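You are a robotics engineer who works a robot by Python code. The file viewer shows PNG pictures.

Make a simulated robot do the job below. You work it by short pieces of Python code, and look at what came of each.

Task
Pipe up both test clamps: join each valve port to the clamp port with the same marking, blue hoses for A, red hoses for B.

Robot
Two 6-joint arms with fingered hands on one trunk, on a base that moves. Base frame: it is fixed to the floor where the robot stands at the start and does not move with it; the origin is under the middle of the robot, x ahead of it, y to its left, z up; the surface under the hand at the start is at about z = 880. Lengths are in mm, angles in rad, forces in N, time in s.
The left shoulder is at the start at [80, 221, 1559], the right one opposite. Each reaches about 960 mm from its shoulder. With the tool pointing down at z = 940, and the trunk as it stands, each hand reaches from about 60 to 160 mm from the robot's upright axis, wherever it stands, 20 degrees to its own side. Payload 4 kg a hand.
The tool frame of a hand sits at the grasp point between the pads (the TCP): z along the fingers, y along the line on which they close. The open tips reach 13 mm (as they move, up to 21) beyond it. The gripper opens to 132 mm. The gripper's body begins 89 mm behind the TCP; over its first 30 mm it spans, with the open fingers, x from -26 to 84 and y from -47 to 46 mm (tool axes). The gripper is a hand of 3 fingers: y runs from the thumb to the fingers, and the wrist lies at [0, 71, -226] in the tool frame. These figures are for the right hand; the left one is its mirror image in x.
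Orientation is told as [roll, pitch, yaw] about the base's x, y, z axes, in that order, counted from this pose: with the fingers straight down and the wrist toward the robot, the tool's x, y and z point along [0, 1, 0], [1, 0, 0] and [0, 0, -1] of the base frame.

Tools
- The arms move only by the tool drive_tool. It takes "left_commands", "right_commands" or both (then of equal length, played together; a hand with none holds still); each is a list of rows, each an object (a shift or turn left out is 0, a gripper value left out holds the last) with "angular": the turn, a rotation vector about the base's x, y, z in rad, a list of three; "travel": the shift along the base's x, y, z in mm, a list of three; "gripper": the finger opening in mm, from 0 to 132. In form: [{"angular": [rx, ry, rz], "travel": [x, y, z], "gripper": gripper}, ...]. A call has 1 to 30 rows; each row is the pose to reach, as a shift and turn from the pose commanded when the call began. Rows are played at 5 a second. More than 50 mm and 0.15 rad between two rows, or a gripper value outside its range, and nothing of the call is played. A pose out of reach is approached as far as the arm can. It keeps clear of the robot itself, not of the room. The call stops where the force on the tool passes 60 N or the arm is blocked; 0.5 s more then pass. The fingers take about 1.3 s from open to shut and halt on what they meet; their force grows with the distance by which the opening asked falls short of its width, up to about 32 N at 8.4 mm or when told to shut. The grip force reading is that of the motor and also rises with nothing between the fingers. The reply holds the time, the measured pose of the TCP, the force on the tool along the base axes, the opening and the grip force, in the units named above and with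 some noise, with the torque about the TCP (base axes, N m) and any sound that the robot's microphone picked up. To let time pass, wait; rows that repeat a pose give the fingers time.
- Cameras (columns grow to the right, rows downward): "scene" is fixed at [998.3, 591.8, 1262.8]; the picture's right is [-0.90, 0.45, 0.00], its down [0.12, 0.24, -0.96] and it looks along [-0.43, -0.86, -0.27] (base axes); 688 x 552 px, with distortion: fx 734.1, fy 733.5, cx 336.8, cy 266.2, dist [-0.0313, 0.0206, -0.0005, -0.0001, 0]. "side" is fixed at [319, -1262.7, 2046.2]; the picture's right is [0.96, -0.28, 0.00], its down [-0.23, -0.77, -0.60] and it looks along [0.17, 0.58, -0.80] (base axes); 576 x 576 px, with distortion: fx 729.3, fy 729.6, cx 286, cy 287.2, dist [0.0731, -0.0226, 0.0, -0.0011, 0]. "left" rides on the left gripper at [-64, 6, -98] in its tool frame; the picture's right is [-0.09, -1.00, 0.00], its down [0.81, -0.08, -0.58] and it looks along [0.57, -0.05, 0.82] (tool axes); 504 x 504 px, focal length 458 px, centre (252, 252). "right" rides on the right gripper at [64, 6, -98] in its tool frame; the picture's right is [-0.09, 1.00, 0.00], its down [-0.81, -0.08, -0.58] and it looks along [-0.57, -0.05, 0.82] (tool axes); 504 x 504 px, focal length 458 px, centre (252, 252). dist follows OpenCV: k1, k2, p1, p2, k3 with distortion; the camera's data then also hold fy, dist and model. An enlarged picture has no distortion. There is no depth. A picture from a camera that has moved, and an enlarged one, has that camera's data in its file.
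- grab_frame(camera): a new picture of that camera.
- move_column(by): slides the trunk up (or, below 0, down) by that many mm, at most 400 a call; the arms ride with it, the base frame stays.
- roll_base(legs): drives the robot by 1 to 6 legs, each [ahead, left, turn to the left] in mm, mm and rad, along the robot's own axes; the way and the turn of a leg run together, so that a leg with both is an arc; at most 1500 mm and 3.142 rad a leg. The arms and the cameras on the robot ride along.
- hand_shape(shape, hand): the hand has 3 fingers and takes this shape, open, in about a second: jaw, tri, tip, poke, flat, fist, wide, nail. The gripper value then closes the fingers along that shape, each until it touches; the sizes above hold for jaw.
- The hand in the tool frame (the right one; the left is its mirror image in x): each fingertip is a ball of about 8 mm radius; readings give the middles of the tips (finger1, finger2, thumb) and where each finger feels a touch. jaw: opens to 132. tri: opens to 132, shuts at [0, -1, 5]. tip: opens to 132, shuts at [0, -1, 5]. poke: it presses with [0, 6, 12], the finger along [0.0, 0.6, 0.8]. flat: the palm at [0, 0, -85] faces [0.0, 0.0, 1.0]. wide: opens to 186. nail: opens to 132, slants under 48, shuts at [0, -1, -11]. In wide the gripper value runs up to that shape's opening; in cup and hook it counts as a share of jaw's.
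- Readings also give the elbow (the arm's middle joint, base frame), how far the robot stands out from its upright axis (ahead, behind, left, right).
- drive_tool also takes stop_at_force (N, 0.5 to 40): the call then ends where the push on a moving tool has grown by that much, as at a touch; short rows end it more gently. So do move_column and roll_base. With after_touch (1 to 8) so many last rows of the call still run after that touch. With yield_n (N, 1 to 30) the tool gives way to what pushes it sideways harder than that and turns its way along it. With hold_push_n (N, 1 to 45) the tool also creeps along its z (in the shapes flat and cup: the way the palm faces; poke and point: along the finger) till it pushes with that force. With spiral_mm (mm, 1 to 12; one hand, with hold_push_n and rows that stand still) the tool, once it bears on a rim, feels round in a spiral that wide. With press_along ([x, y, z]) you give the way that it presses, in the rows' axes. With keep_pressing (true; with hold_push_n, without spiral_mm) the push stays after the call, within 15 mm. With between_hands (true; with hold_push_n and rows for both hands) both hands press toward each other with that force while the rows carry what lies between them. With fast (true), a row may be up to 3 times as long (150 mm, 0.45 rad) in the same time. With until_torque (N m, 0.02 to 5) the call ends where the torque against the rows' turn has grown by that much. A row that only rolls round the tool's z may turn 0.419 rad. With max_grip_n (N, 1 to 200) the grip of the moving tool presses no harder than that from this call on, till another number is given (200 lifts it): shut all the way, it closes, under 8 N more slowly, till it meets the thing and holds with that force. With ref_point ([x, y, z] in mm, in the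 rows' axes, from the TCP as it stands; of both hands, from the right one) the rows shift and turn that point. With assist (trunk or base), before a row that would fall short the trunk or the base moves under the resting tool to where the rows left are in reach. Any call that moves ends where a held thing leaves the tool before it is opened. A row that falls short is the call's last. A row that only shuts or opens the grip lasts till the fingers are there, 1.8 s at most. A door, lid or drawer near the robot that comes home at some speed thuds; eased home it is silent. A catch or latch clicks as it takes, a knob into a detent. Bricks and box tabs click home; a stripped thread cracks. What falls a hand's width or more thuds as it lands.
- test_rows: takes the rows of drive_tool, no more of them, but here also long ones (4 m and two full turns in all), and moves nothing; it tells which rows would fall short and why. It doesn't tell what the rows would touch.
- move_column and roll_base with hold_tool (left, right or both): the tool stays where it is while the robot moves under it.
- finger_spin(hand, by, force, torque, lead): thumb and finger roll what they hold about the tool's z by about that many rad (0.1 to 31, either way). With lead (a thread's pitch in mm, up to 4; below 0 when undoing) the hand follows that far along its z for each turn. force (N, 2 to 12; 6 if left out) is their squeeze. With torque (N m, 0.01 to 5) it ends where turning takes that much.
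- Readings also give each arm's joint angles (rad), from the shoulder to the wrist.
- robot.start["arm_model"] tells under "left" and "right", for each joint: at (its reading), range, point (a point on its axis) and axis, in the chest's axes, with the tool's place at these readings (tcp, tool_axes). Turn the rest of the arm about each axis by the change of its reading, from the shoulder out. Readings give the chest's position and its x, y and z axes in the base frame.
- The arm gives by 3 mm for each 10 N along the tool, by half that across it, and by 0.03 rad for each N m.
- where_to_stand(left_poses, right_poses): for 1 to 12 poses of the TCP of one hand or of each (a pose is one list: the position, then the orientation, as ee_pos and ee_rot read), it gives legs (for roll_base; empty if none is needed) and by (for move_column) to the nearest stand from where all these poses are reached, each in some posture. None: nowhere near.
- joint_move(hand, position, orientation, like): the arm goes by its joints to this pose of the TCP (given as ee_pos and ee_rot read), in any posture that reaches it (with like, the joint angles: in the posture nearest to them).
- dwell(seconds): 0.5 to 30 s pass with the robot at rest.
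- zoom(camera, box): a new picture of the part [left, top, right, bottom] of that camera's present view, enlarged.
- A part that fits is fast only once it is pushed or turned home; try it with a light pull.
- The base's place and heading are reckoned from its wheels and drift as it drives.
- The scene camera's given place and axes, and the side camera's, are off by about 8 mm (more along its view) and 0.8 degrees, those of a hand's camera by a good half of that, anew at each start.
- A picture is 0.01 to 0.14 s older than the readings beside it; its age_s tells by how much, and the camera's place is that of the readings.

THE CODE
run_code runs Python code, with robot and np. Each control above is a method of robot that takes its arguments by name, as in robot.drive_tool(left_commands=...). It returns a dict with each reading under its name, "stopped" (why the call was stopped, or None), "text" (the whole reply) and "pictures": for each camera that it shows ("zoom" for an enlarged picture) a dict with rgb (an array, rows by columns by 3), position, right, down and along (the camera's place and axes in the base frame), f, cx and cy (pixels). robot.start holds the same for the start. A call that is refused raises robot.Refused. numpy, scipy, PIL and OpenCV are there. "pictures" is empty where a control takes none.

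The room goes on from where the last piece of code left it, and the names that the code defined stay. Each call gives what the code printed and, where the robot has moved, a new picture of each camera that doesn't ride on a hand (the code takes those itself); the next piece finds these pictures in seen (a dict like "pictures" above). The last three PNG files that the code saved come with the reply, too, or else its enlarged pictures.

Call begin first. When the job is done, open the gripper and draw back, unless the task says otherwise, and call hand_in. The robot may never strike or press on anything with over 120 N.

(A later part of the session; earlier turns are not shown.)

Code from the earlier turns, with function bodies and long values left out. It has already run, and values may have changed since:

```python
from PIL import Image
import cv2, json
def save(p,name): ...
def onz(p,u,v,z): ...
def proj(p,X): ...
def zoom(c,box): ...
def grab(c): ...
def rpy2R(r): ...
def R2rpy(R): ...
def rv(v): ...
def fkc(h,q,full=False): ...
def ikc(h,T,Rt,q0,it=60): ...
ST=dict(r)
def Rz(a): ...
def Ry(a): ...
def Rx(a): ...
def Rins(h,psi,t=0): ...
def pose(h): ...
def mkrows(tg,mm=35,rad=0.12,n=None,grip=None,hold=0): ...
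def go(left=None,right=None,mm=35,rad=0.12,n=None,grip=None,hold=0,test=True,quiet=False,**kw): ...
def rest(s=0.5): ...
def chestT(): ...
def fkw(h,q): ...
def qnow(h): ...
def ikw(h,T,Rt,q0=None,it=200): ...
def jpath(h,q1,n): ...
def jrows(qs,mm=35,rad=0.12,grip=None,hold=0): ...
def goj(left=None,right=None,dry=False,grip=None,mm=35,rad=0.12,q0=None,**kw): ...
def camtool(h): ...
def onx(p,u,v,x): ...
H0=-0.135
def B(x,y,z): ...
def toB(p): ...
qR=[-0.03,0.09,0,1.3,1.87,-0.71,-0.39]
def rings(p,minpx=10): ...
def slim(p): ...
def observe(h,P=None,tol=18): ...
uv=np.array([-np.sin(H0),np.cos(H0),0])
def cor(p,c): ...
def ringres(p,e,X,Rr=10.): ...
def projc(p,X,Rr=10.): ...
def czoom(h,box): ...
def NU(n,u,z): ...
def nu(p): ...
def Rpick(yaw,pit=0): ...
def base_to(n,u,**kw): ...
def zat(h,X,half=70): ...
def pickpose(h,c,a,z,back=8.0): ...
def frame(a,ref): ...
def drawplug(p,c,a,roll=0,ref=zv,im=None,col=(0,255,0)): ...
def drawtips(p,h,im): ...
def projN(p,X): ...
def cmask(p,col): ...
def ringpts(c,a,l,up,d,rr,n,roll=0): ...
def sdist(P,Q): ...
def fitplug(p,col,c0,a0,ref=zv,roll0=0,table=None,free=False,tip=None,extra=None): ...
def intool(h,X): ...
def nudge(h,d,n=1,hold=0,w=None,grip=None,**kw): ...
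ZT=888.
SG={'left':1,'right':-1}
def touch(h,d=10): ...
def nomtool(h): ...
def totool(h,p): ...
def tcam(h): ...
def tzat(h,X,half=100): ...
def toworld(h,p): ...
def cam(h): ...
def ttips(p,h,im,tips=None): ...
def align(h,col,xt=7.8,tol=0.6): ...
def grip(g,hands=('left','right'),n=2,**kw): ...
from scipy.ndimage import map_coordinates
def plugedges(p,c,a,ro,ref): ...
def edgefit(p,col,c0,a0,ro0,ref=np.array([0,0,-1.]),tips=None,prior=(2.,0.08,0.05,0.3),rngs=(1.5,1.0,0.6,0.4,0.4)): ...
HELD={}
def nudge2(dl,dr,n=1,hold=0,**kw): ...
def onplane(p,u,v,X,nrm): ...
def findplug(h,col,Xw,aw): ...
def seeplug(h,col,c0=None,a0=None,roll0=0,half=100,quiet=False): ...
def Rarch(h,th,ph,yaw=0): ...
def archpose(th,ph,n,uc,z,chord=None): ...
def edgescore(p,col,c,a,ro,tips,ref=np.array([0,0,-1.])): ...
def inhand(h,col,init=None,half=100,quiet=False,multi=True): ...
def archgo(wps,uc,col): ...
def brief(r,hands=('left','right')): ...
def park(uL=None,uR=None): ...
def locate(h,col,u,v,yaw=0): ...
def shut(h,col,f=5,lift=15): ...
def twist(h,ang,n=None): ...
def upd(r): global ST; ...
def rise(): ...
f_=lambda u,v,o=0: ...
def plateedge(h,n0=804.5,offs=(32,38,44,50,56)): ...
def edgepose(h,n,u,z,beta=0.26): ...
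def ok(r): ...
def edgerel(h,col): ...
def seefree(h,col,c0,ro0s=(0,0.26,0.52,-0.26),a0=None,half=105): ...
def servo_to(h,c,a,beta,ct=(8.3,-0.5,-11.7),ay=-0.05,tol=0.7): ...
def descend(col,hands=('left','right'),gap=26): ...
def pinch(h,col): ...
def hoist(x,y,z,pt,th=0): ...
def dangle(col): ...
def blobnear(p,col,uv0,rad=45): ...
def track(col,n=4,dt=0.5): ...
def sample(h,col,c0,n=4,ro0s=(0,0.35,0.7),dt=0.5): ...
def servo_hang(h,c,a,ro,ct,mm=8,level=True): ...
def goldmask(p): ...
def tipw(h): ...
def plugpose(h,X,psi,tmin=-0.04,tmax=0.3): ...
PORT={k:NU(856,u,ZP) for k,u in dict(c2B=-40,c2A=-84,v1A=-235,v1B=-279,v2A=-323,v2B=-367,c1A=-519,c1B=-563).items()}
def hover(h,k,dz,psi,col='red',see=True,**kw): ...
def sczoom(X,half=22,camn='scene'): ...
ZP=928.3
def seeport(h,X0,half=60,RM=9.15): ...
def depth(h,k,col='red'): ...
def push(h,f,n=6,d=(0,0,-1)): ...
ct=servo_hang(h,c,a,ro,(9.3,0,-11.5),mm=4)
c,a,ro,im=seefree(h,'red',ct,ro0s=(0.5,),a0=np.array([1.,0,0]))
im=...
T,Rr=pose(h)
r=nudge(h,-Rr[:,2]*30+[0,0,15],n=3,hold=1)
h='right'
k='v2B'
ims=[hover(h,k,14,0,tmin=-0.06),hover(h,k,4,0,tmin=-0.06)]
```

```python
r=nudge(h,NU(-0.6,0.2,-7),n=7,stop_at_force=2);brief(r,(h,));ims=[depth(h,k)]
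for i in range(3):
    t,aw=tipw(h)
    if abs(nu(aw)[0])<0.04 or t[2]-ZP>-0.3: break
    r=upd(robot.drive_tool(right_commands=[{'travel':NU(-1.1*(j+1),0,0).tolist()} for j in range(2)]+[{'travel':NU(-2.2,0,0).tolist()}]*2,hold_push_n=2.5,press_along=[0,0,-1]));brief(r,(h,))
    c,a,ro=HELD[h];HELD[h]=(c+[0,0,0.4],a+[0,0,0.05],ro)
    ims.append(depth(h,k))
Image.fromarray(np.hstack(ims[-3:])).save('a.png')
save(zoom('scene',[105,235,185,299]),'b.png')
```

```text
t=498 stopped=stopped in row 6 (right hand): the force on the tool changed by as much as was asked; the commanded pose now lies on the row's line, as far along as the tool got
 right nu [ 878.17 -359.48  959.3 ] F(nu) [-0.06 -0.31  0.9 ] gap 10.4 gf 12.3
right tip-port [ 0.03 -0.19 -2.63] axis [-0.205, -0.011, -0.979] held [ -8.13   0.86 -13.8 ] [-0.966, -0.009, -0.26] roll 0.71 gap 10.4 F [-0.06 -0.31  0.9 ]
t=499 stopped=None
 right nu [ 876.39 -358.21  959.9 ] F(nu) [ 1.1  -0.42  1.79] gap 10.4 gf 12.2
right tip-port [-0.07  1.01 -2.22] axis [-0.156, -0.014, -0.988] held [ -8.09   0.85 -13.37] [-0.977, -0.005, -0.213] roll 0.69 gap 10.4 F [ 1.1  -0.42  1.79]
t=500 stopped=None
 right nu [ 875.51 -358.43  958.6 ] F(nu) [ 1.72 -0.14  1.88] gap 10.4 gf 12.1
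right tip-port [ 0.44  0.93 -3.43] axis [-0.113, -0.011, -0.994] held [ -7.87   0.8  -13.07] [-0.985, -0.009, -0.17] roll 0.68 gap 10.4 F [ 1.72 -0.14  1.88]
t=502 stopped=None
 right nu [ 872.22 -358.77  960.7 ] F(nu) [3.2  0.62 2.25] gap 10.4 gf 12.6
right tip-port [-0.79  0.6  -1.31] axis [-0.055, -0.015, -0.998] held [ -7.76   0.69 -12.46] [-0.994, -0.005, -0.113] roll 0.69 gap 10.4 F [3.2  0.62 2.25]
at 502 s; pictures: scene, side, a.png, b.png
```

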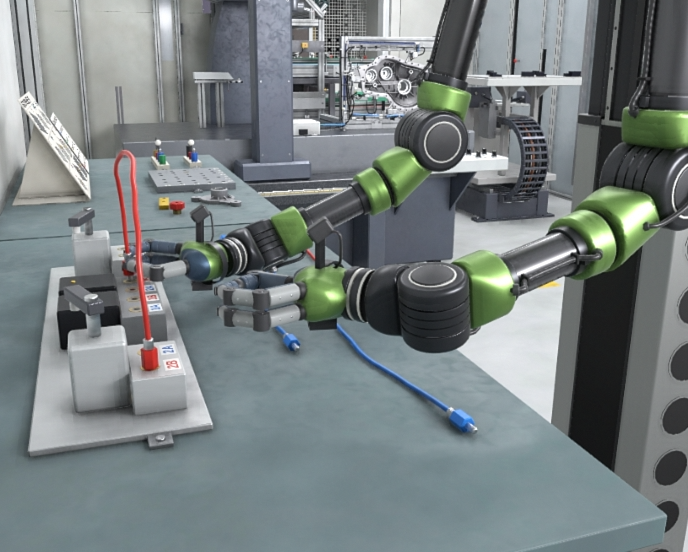

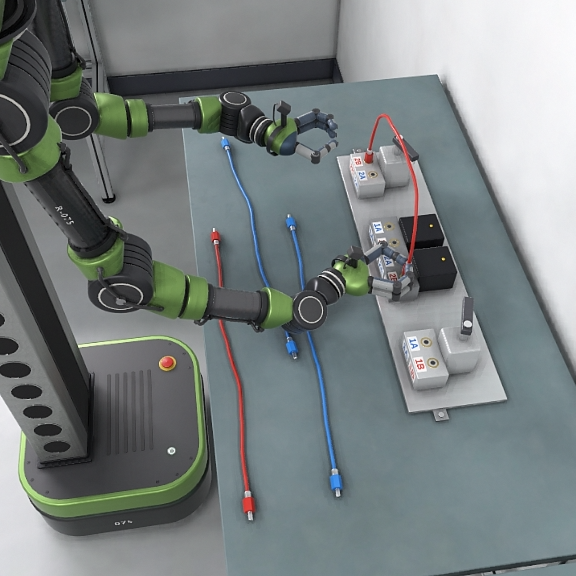

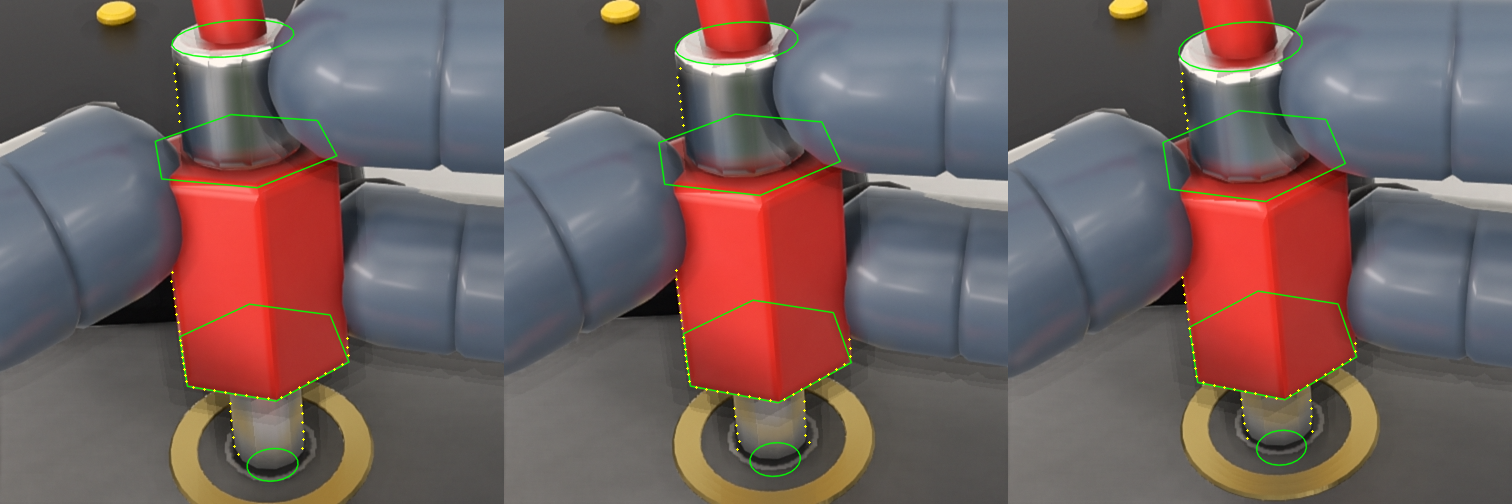

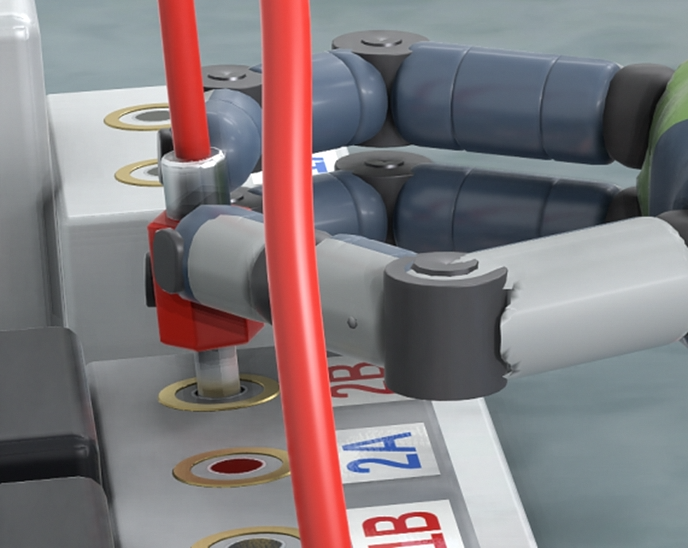

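```python
nudge(h,NU(0.5,0,0),n=1,hold=1)
def drivehome(h,k,col,fs=(6,12,17,22)):
    snapped=False
    for i,f in enumerate(fs):
        if f>8 and ST[h+'_grip_force']<17: grip(0,(h,),n=3,max_grip_n=20)
        r=upd(robot.drive_tool(**{h+'_commands':[{}]*8},hold_push_n=f,press_along=[0,0,-1]));heard=[l for l in r['text'].split('\n') if 'heard' in l]
        print('push',f,heard,r['stopped']);im=depth(h,k,col)
        if 'snap' in r['text']: snapped=True;break
        if r['stopped'] or (f>=6 and tipw(h)[0][2]-ZP>-3.0): break
    return snapped,im
sn,im=drivehome(h,k,'red');print(sn)
Image.fromarray(im).save('a.png');save(zoom('scene',[105,245,185,309]),'b.png')
```

```text
push 6 [] None
right tip-port [-0.05 -0.09 -5.47] axis [-0.046, -0.011, -0.999] held [ -8.05   0.77 -12.15] [-0.995, -0.01, -0.102] roll 0.69 gap 10.4 F [ 2.74 -0.03  3.73]
push 12 [] None
right tip-port [ 1.57 -0.15 -9.23] axis [-0.04, -0.027, -0.999] held [ -7.82   0.9  -12.19] [-0.995, 0.005, -0.103] roll 0.70 gap 9.8 F [ 2.14 -0.62  8.73]
push 17 [] None
right tip-port [ -0.13  -0.18 -10.62] axis [-0.047, -0.026, -0.999] held [ -7.62   0.97 -12.27] [-0.994, 0.004, -0.11] roll 0.69 gap 9.8 F [ 0.36 -1.07 15.53]
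push 22 ['heard: snap'] None
right tip-port [  1.44  -0.42 -12.78] axis [-0.047, -0.03, -0.998] held [ -7.04   1.04 -12.52] [-0.994, 0.004, -0.113] roll 0.69 gap 10.2 F [-0.85 -0.95 17.72]
True
at 511 s; pictures: scene, side, a.png, b.png
```

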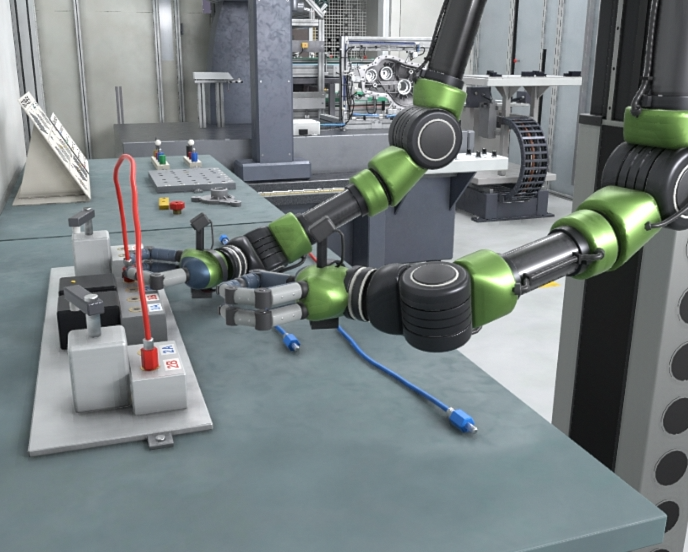

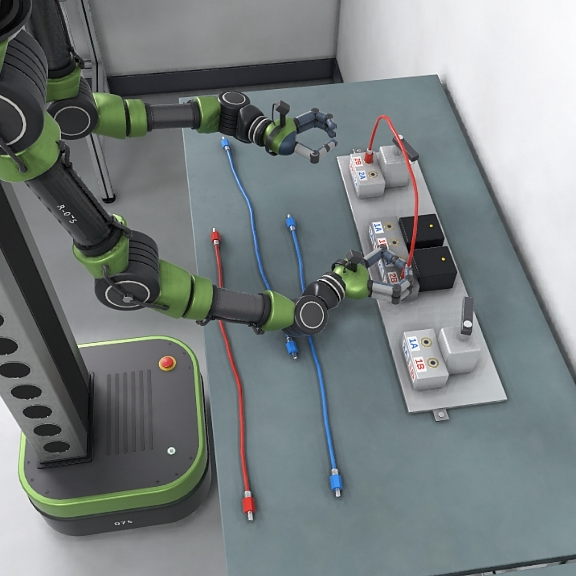

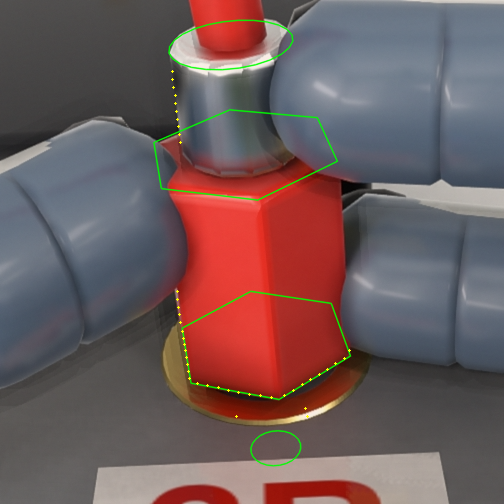

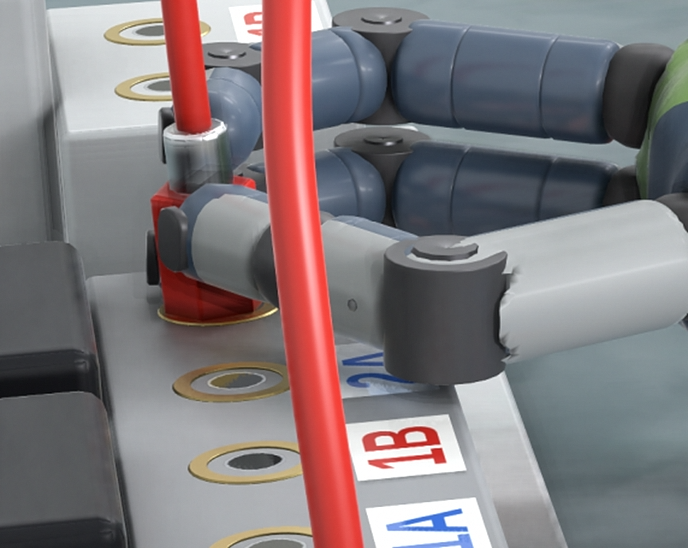

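```python
def finish(h,k,col,gap=21):
    def ps(f,n,d=-1):
        r=upd(robot.drive_tool(**{h+'_commands':[{}]*n},hold_push_n=f,press_along=[0,0,d]));print('  %s %g:'%('push' if d<0 else 'pull',f),[l for l in r['text'].split('\n') if 'heard' in l],end=' ');return depth(h,k,col)
    ps(2,6);ps(4,6,1);ps(16,9);im=ps(1,8)
    grip(gap,(h,),n=3)
    T,Rr=pose(h);zt=Rr[:,2]*[1,1,0];zt/=np.linalg.norm(zt)
    r=nudge(h,[0,0,3]-zt*2,n=2,stop_at_force=4);ok(nudge(h,-zt*16+[0,0,1],n=4,stop_at_force=4));r=nudge(h,-zt*35+[0,0,22],n=3,hold=1);brief(r,(h,));HELD.pop(h,None)
    return im
im=finish(h,k,'red')
Image.fromarray(np.hstack([grab(h)['rgb'],cv2.resize(zoom('scene',[100,235,180,299])['rgb'],(630,504))])).save('a.png')
```

```text
push 2: [] right tip-port [ -0.35   0.06 -13.01] axis [-0.054, -0.024, -0.998] held [ -7.66   0.95 -12.56] [-0.994, 0.004, -0.112] roll 0.69 gap 10.2 F [ 1.31 -0.51  6.86]
  pull 4: [] right tip-port [ -0.2   -0.02 -13.18] axis [-0.047, -0.023, -0.999] held [ -8.13   0.9  -12.24] [-0.994, 0.003, -0.105] roll 0.69 gap 10.2 F [ 3.22 -0.03 -4.08]
  push 16: [] right tip-port [  0.06  -0.24 -14.21] axis [-0.044, -0.028, -0.999] held [ -7.28   1.02 -12.35] [-0.994, 0.005, -0.109] roll 0.69 gap 10.2 F [-0.51 -0.98 13.33]
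  push 1: [] right tip-port [ -1.18  -0.3  -13.53] axis [-0.047, -0.024, -0.999] held [ -7.67   0.93 -12.41] [-0.994, 0.004, -0.106] roll 0.69 gap 10.2 F [ 1.96 -0.29  3.62]
t=522 stopped=None
 right nu [ 820.94 -359.38  974.1 ] F(nu) [0.34 0.45 0.  ] gap 21.3 gf 0.1
at 522 s; pictures: scene, side, a.png
```

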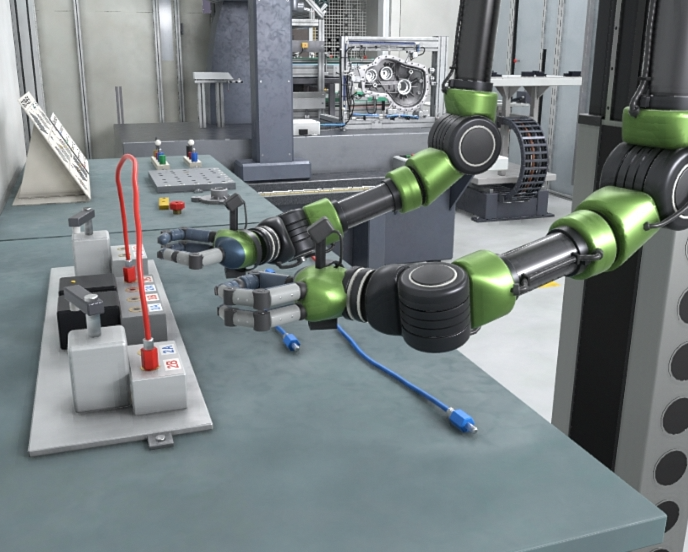

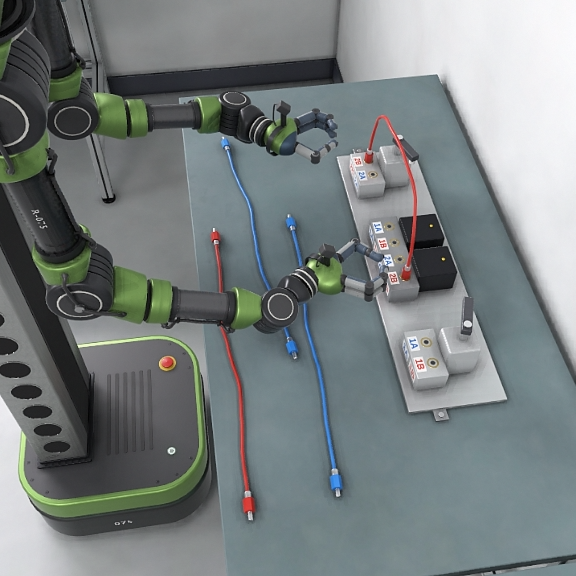

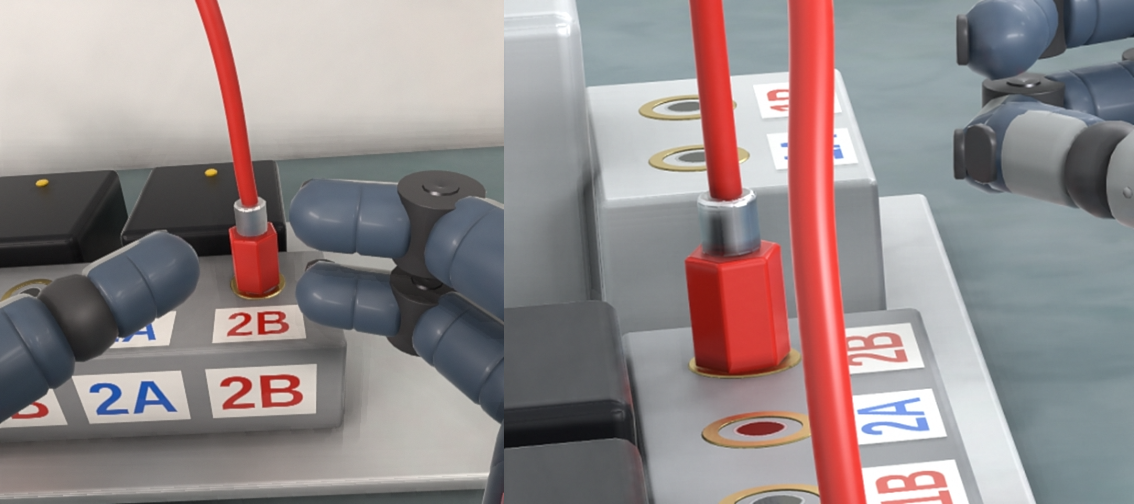

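```python
for cz in (1484,1420,1370):
  for psi in (-0.3,-0.42):
    s=''
    for y in (-119,-200,-280,-360):
        q,e,P=ikc('right',np.array([690,y,950])-[5.6,0,cz],Rins('right',psi),np.array(qR),300)
        s+=' | y%d j4 %.2f j5 %.2f el %.0f %s'%(y,q[4],q[5],P[2][2]+cz,'ok' if e<0.5 else 'NO')
    print(cz,psi,s)
```

```text
1484 -0.3  | y-119 j4 2.81 j5 -0.42 el 1118 ok | y-200 j4 2.38 j5 -0.51 el 1114 ok | y-280 j4 2.12 j5 -0.67 el 1115 ok | y-360 j4 1.97 j5 -0.84 el 1121 ok
1484 -0.42  | y-119 j4 2.86 j5 -0.45 el 1121 NO | y-200 j4 2.77 j5 -0.42 el 1115 ok | y-280 j4 2.36 j5 -0.53 el 1115 ok | y-360 j4 2.12 j5 -0.68 el 1119 ok
1420 -0.3  | y-119 j4 2.50 j5 -0.22 el 1048 ok | y-200 j4 2.02 j5 -0.38 el 1046 ok | y-280 j4 1.84 j5 -0.58 el 1047 ok | y-360 j4 1.76 j5 -0.78 el 1050 ok
1420 -0.42  | y-119 j4 2.86 j5 -0.26 el 1050 NO | y-200 j4 2.43 j5 -0.23 el 1047 ok | y-280 j4 2.00 j5 -0.40 el 1046 ok | y-360 j4 1.84 j5 -0.59 el 1049 ok
1370 -0.3  | y-119 j4 1.76 j5 -0.14 el 996 ok | y-200 j4 1.63 j5 -0.35 el 995 ok | y-280 j4 1.61 j5 -0.56 el 995 ok | y-360 j4 1.60 j5 -0.76 el 998 ok
1370 -0.42  | y-119 j4 1.10 j5 0.06 el 998 ok | y-200 j4 1.72 j5 -0.15 el 995 ok | y-280 j4 1.63 j5 -0.36 el 995 ok | y-360 j4 1.61 j5 -0.57 el 997 ok
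at 522 s; pictures: none, as the robot has not moved
```

```python
def topcol(): return ok(upd(robot.move_column(by=ST['trunk travel left (down, up)'][1]-3)))
def basenu(): b=ST['robot x, y, heading'];return nu(np.array([b[0],b[1],0]))
def unfold():
    bn=basenu()
    go(left=(NU(bn[0]+570,bn[1]+200,pose('left')[0][2]+10),None),right=(NU(bn[0]+570,bn[1]-200,pose('right')[0][2]+10),None),mm=25,quiet=True)
    topcol();park()
unfold()
ok(base_to(102,-445))
ok(goj(left=(NU(668,-178,935),Rpick(H0,-0.2)),grip=28));rest()
im=findplug('left','blue',NU(666,-160,ZT),uv)
Image.fromarray(np.hstack([im,grab('left')['rgb']])).save('a.png')
```

```text
t=529 stopped=None
 left nu [ 750.47   69.54 1012.  ] F(nu) [0.14 0.42 0.2 ] gap 22.1 gf 0.0
 right nu [ 750.51 -488.03 1014.3 ] F(nu) [0.51 0.68 0.3 ] gap 21.3 gf 0.0
base [ 101.65 -440.02    0.  ] -0.132 None
t=533 stopped=None
 left nu [ 668.32 -178.58  937.2 ] F(nu) [-0.5  -0.07 -0.8 ] gap 27.8 gf 0.0
left plug [ 666.86 -151.96  887.1 ] [-0.061, 0.998, -0.001] err 0.13
at 534 s; pictures: scene, side, a.png
```

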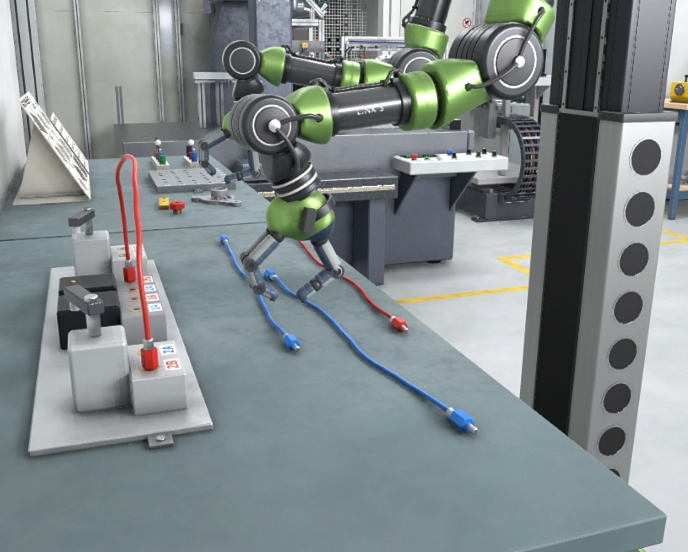

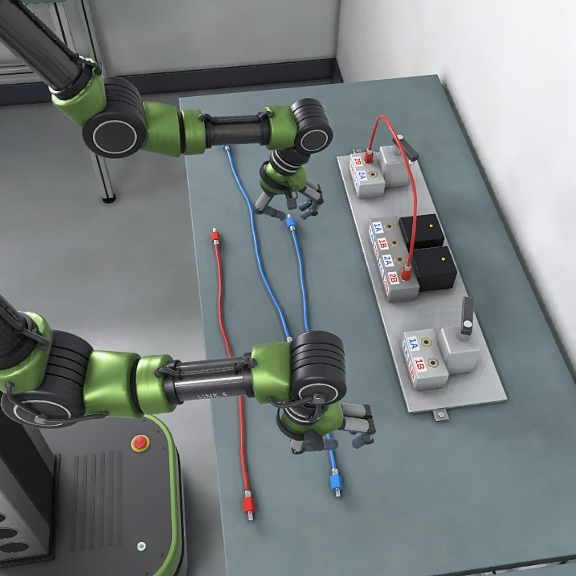

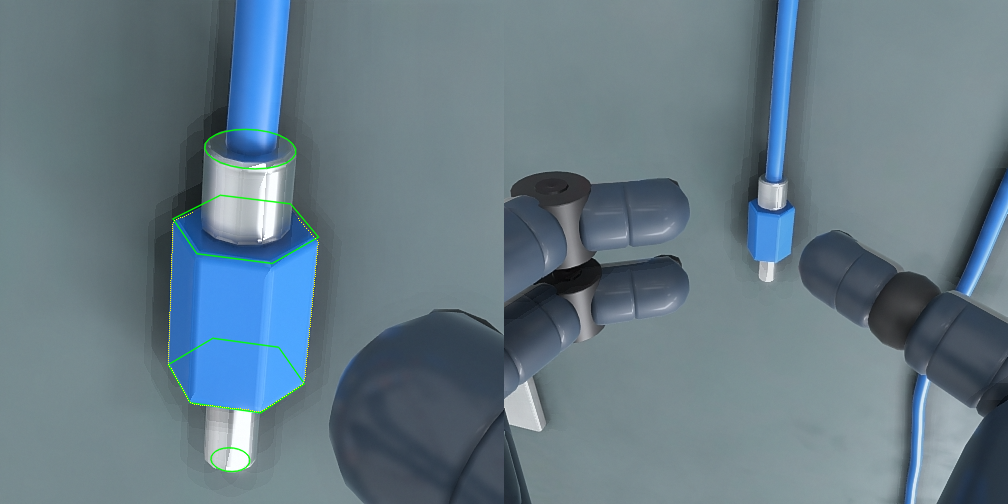

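```python
h='left';col='blue'
descend(col,(h,));im0=pinch(h,col)
ok(goj(left=edgepose(h,690,-148,902,0.15),mm=10,rad=0.05))
ok(base_to(basenu()[0]+85,basenu()[1]));brief(ST,(h,))
im1=inhand(h,col,multi=False);p=cam(h)
Image.fromarray(np.hstack([im0,im1,p['rgb']])).save('a.png')
print(plateedge(h,offs=(20,30,40,50))[:2])
```

```text
t=535 stopped=None
 left nu [ 667.32 -158.63  920.4 ] F(nu) [-0.8  0.7  0.6] gap 26.1 gf 0.0
left plug in tool [ 7.41 -0.37  2.19] [0.999, -0.001, 0.055] roll 0.00 err 0.06
left plug in tool [ 8.53  0.09 -2.93] [0.999, -0.0, 0.051] roll 0.00 err 0.06
left touch True [639.8, -249.5, 879.4] [0.8, 0.1, -0.2]
left plug in tool [  8.29   0.31 -10.92] [0.999, -0.0, 0.054] roll 0.00 err 0.05
[[-12.5, 13.1, -11.2], [12.0, 13.6, -11.1], [0.4, -15.4, -11.2]] 13.3 5.1
left held [  8.59  -0.78 -10.5 ] [0.996, -0.071, 0.06] roll 0.05 err 0.07 score 3827 tip [33.78 -2.58 -8.98] gap 12.7
t=547 stopped=None
 left nu [ 691.35 -158.7   892.1 ] F(nu) [ 0.91  0.73 -0.1 ] gap 12.7 gf 4.8
base [ 187.96 -441.72    0.  ] -0.134 None
t=549 stopped=None
 left nu [ 778.41 -158.48  892.3 ] F(nu) [0.4  0.05 0.5 ] gap 11.2 gf 5.0
left held [ 8.49 -0.77 -8.75] [0.996, -0.085, 0.018] roll 0.05 err 0.07 score 3778 tip [33.7  -2.93 -8.28] gap 11.2
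(793.4000000000007, array([792.3, 794.5, 791.5, 799.3]))
at 549 s; pictures: scene, side, a.png
```

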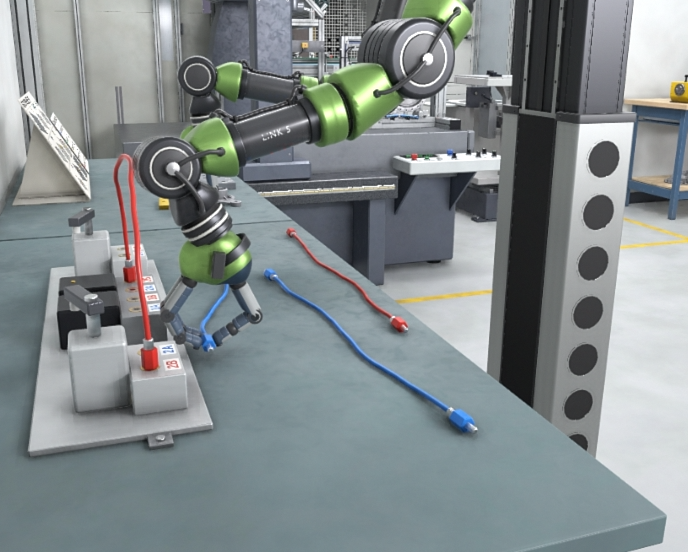

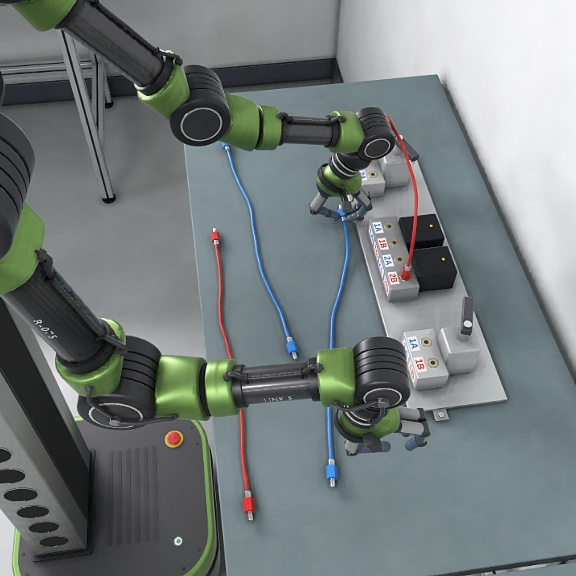

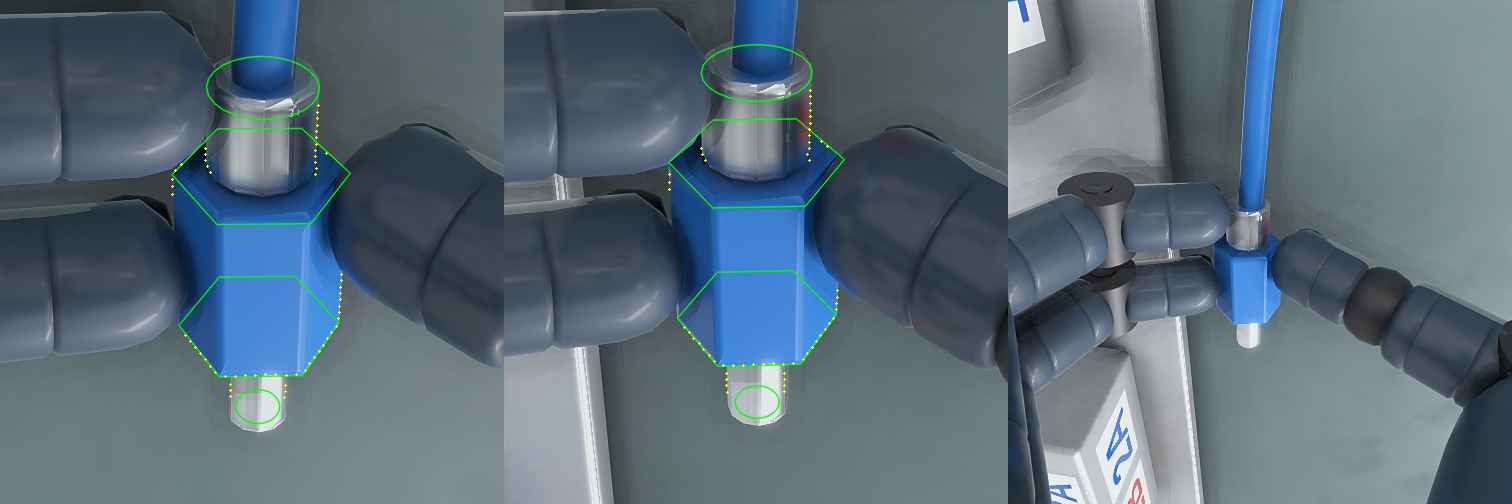

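```python
def plateedge(h,n0=804.5,offs=(36,44,52,60,68)):
    p=cam(h);T,Rr=pose(h);u0=nu(T)[1];im=cv2.GaussianBlur(p['rgb'],(0,0),0.7).astype(float);out=[]
    ns=np.arange(n0-12,n0+12,0.2)
    for du in offs:
        q=projN(p,[NU(n,u0+SG[h]*du,880) for n in ns])
        s=map_coordinates(im[...,0],[q[:,1],q[:,0]],order=1,mode='nearest');lo=np.median(s[:20]);hi=np.percentile(s,85)
        out.append(ns[np.argmax(s>lo+0.25*(hi-lo))])
    return float(np.median(out)),np.round(out,1),p
print(nu(onz(p,195,500,880)),nu(onz(p,160,150,880)),'corners',nu(onz(p,65,82,888)),nu(onz(p,120,352,888)));ne=plateedge(h)[0];print(plateedge(h)[:2])
ok(upd(robot.move_column(by=-12,hold_tool='left')))
ok(goj(left=edgepose(h,ne+6,-142,902,0.33),mm=8,rad=0.04))
e,im=edgerel(h,col);Image.fromarray(im).save('a.png')
```

```text
[801.31  20.65 880.  ] [ 804.49 -175.68  880.  ] corners [ 825.38 -195.22  888.  ] [824.   -96.57 888.  ]
(803.1000000000024, array([793.7, 796.5, 803.3, 803.3, 803.1]))
t=551 stopped=None
 left nu [ 811.36 -149.16  893.7 ] F(nu) [ 0.34 -0.26 -0.9 ] gap 10.8 gf 4.6
left held [ 8.62 -0.85 -8.58] [0.997, -0.071, -0.006] roll 0.05 err 0.05 score 3333 tip [33.86 -2.65 -8.73] gap 10.8
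edge 801.7000000000021 [792.5 801.9 801.9 801.7 801.5] plug [ 808.41 -140.31  901.56] e=6.7 axis [0.0, 1.0, -0.016]
at 551 s; pictures: scene, side, a.png
```

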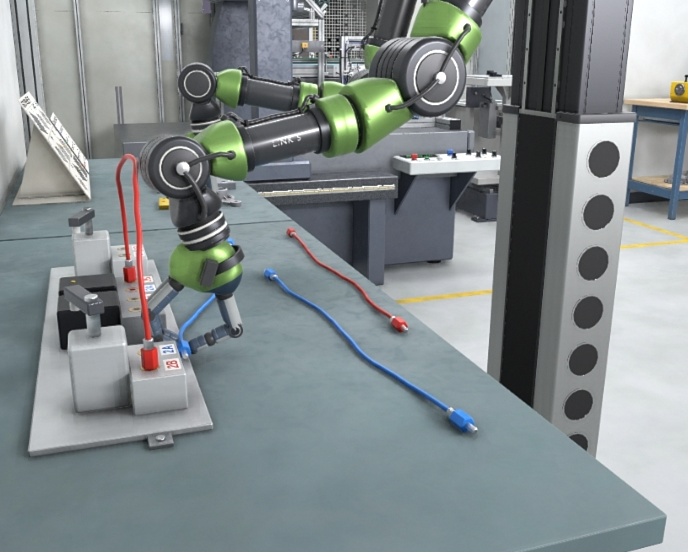

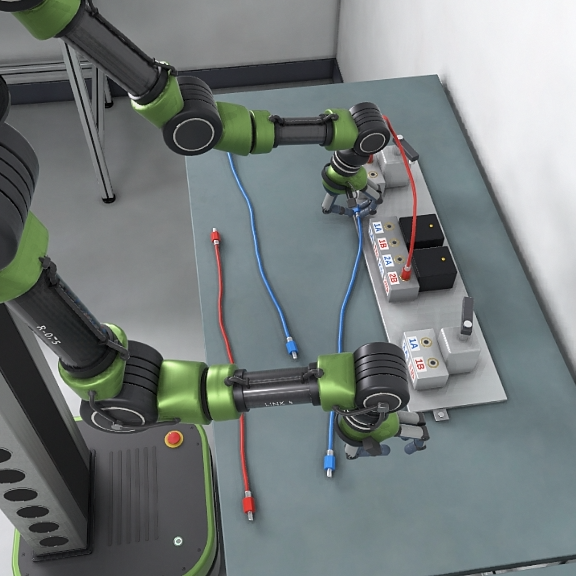

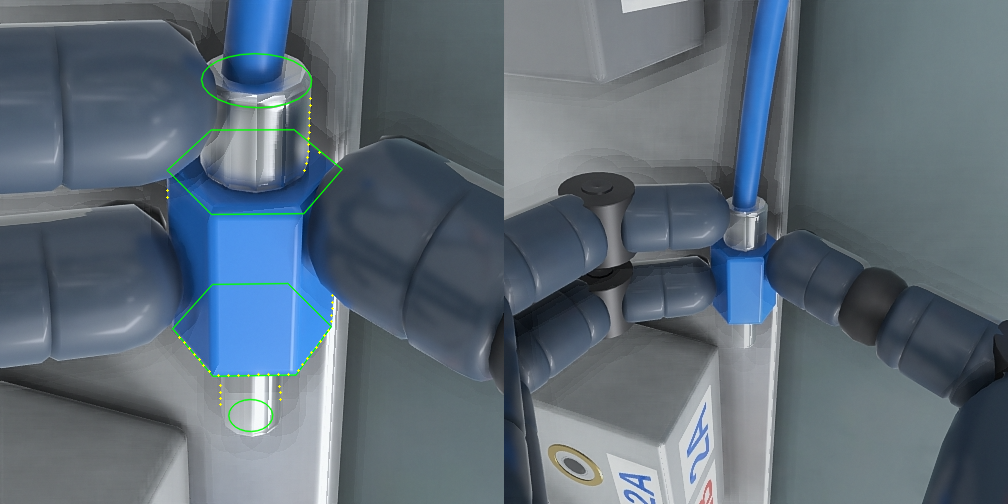

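```python
import inspect
print(nu(pose('left')[0]),ST['left_finger_gap'],ST['left_grip_force'],basenu(),ST['chest position'])
```

```text
[ 811.36 -149.16  893.7 ] 10.8 4.6 [ 188.07 -441.81    0.  ] [132.7, -462.5, 1542.4]
at 551 s; pictures: none, as the robot has not moved
```

```python
r=nudge(h,NU(-0.5,0,-12),n=10,stop_at_force=2);print(r['stopped'],nu(pose(h)[0]),r['left_contact_force'])
e,im1=edgerel(h,col)
Image.fromarray(im1).save('a.png')
```

```text
stopped in row 6 (left hand): the force on the tool changed by as much as was asked; the commanded pose now lies on the row's line, as far along as the tool got [ 810.9  -149.52  888.6 ] [-0.3, 0.0, 1.1]
left held [ 8.73 -1.53 -9.09] [0.996, -0.09, -0.026] roll 0.11 err 0.06 score 3510 tip [33.92 -3.81 -9.75] gap 11.1
edge 801.300000000002 [801.5 801.5 801.3 801.1 800.9] plug [ 807.16 -140.51  896.73] e=5.9 axis [-0.024, 1.0, -0.003]
at 553 s; pictures: scene, side, a.png
```

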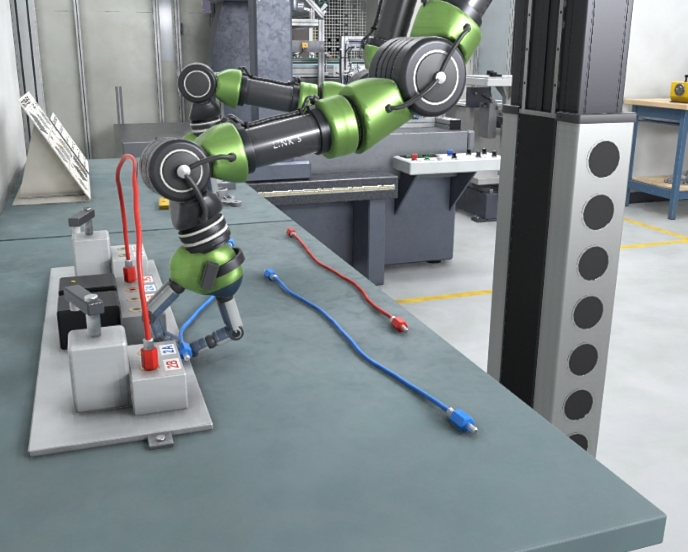

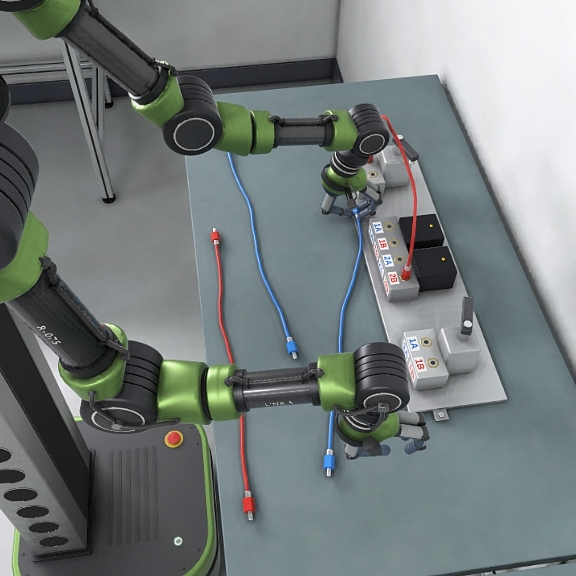

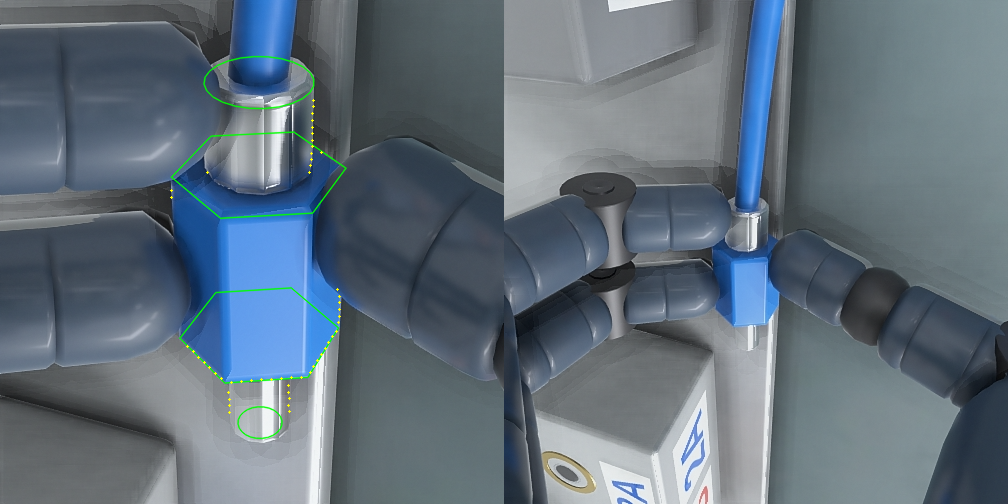

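```python
grip(23,(h,),n=3)
nudge(h,[0,0,1.5],n=1,hold=1)
c,a,ro,im1=seefree(h,col,[9,0,-10])
ct=servo_to(h,c,a,0.45,ct=(9.0,-0.5,-10.7))
c,a,ro,im2=seefree(h,col,ct)
print(nu(pose(h)[0]),ST['left_contact_force'],ST['left_fingertips'])
Image.fromarray(np.hstack([im1,im2])).save('a.png')
```

```text
left free plug tool [11.49  0.93 -6.86] [0.996, 0.094, 0.012] roll -0.31 err 0.06 score 5111 | nu [ 810.79 -137.92  897.51] [0.162, 0.987, 0.019]
left free plug tool [  8.14   0.   -10.18] [0.999, -0.028, -0.024] roll -0.45 err 0.07 score 5145 | nu [ 810.14 -138.02  897.13] [0.175, 0.985, 0.006]
[ 812.77 -146.95  888.  ] [0.3, 0.6, 0.3] [[-12.1, 18.7, -11.1], [11.4, 19.0, -9.5], [0.5, -19.8, -12.0]]
at 556 s; pictures: scene, side, a.png
```

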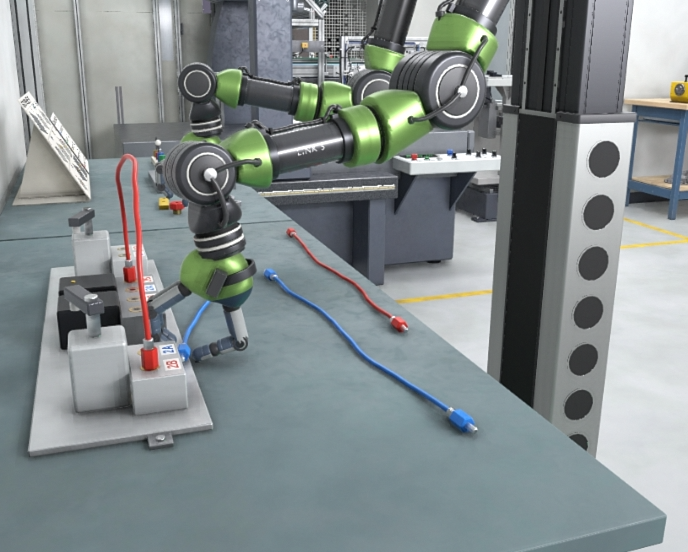

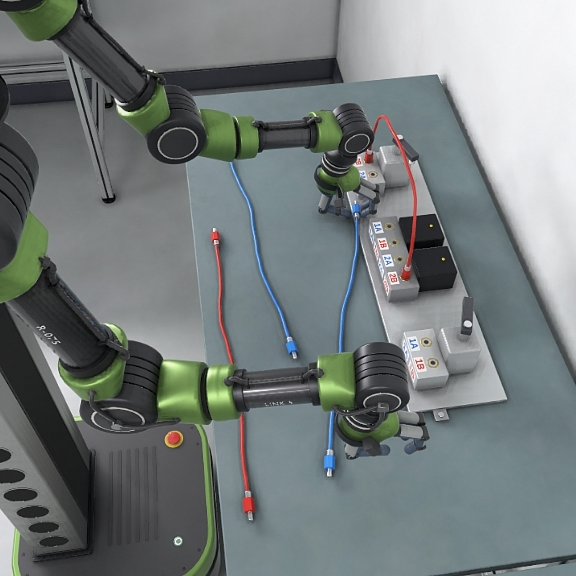

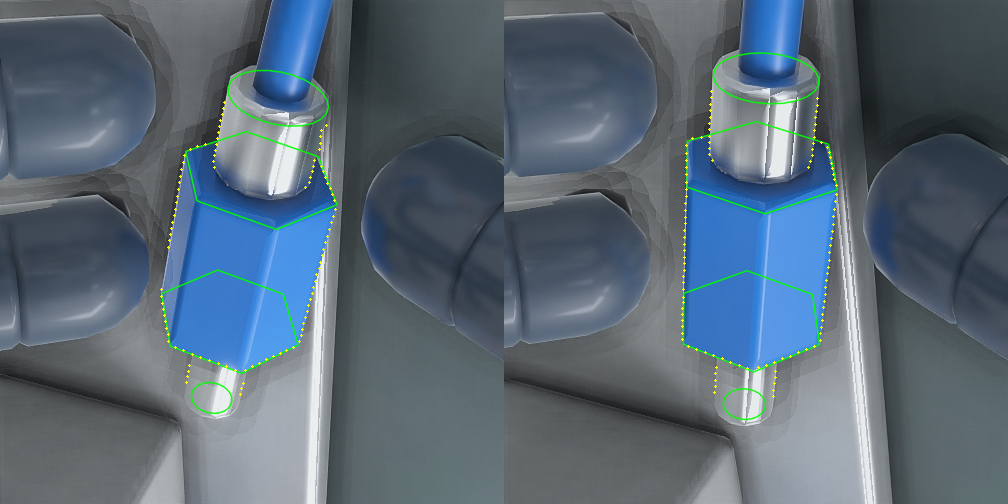

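```python
ct=servo_to(h,c,a,0.45,ct=(9.0,0.5,-10.7),ay=-0.05)
c,a,ro,im1=seefree(h,col,ct,ro0s=(-0.45,-0.3))
r=grip(0,(h,),n=4,max_grip_n=5);print(r['left_fingertips'],r['left_finger_gap'],r['left_grip_force'],r['left_contact_force'])
im2=inhand(h,col,(c,a,-0.5))
Image.fromarray(np.hstack([im1,im2])).save('a.png')
```

```text
left free plug tool [  8.68  -0.78 -10.63] [0.999, -0.041, -0.011] roll -0.46 err 0.06 score 5158 | nu [ 809.35 -138.16  896.25] [0.18, 0.984, -0.002]
[[-12.4, 12.8, -11.1], [12.3, 13.8, -11.4], [0.2, -13.6, -11.9]] 11.6 5.3 [-0.5, 0.2, 0.0]
left held [  8.75   0.08 -12.36] [0.995, -0.058, -0.076] roll -0.53 err 0.06 score 4191 tip [ 33.93  -1.39 -14.3 ] gap 11.6
at 559 s; pictures: scene, side, a.png
```

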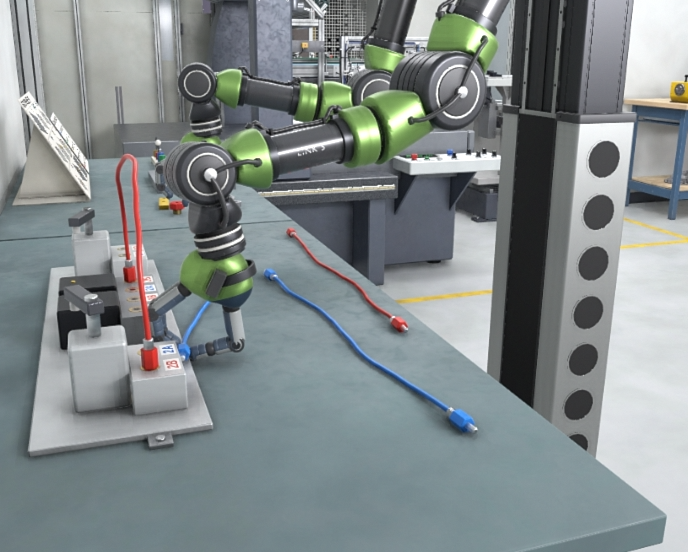

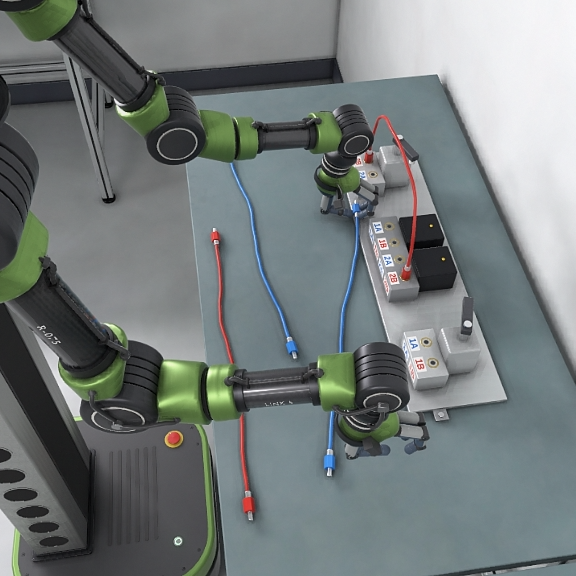

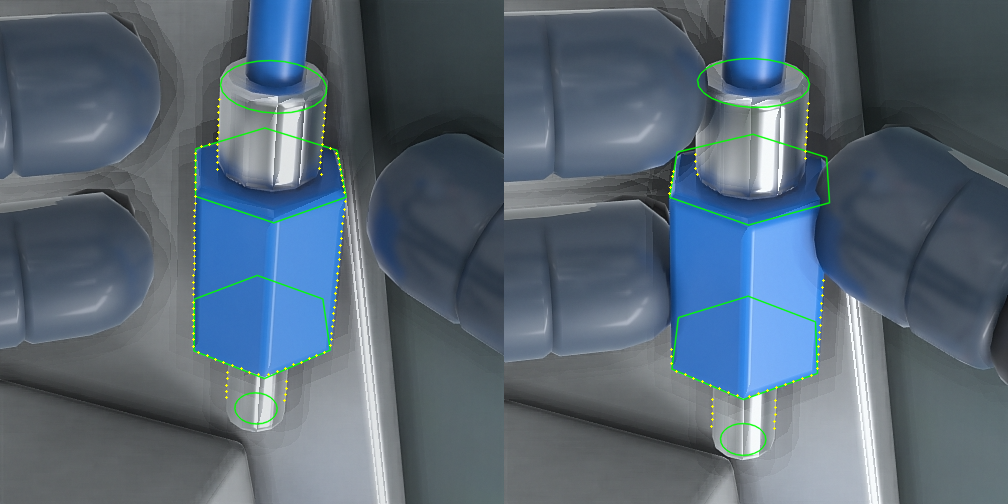

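```python
r=grip(0,(h,),n=3,max_grip_n=12);print(r['left_fingertips'],r['left_finger_gap'],r['left_grip_force'],r['left_contact_force'])
im1=inhand(h,col)
ok(nudge(h,NU(-4,0,14),n=3,hold=1))
im2=inhand(h,col);print(ST['left_fingertips'])
Image.fromarray(np.hstack([im1,im2])).save('a.png')
```

```text
[[-11.6, 13.2, -12.1], [12.3, 13.8, -11.4], [-0.1, -13.1, -13.7]] 11.3 12.1 [-2.0, 0.9, -0.6]
left held [  8.73   0.03 -12.85] [0.994, -0.057, -0.088] roll -0.54 err 0.06 score 3702 tip [ 33.89  -1.42 -15.07] gap 11.3
left held [  9.22   0.36 -12.14] [0.994, -0.058, -0.095] roll -0.54 err 0.07 score 3683 tip [ 34.36  -1.1  -14.55] gap 10.9
[[-11.6, 13.2, -12.1], [12.3, 13.8, -11.4], [-0.1, -13.2, -12.9]]
at 560 s; pictures: scene, side, a.png
```

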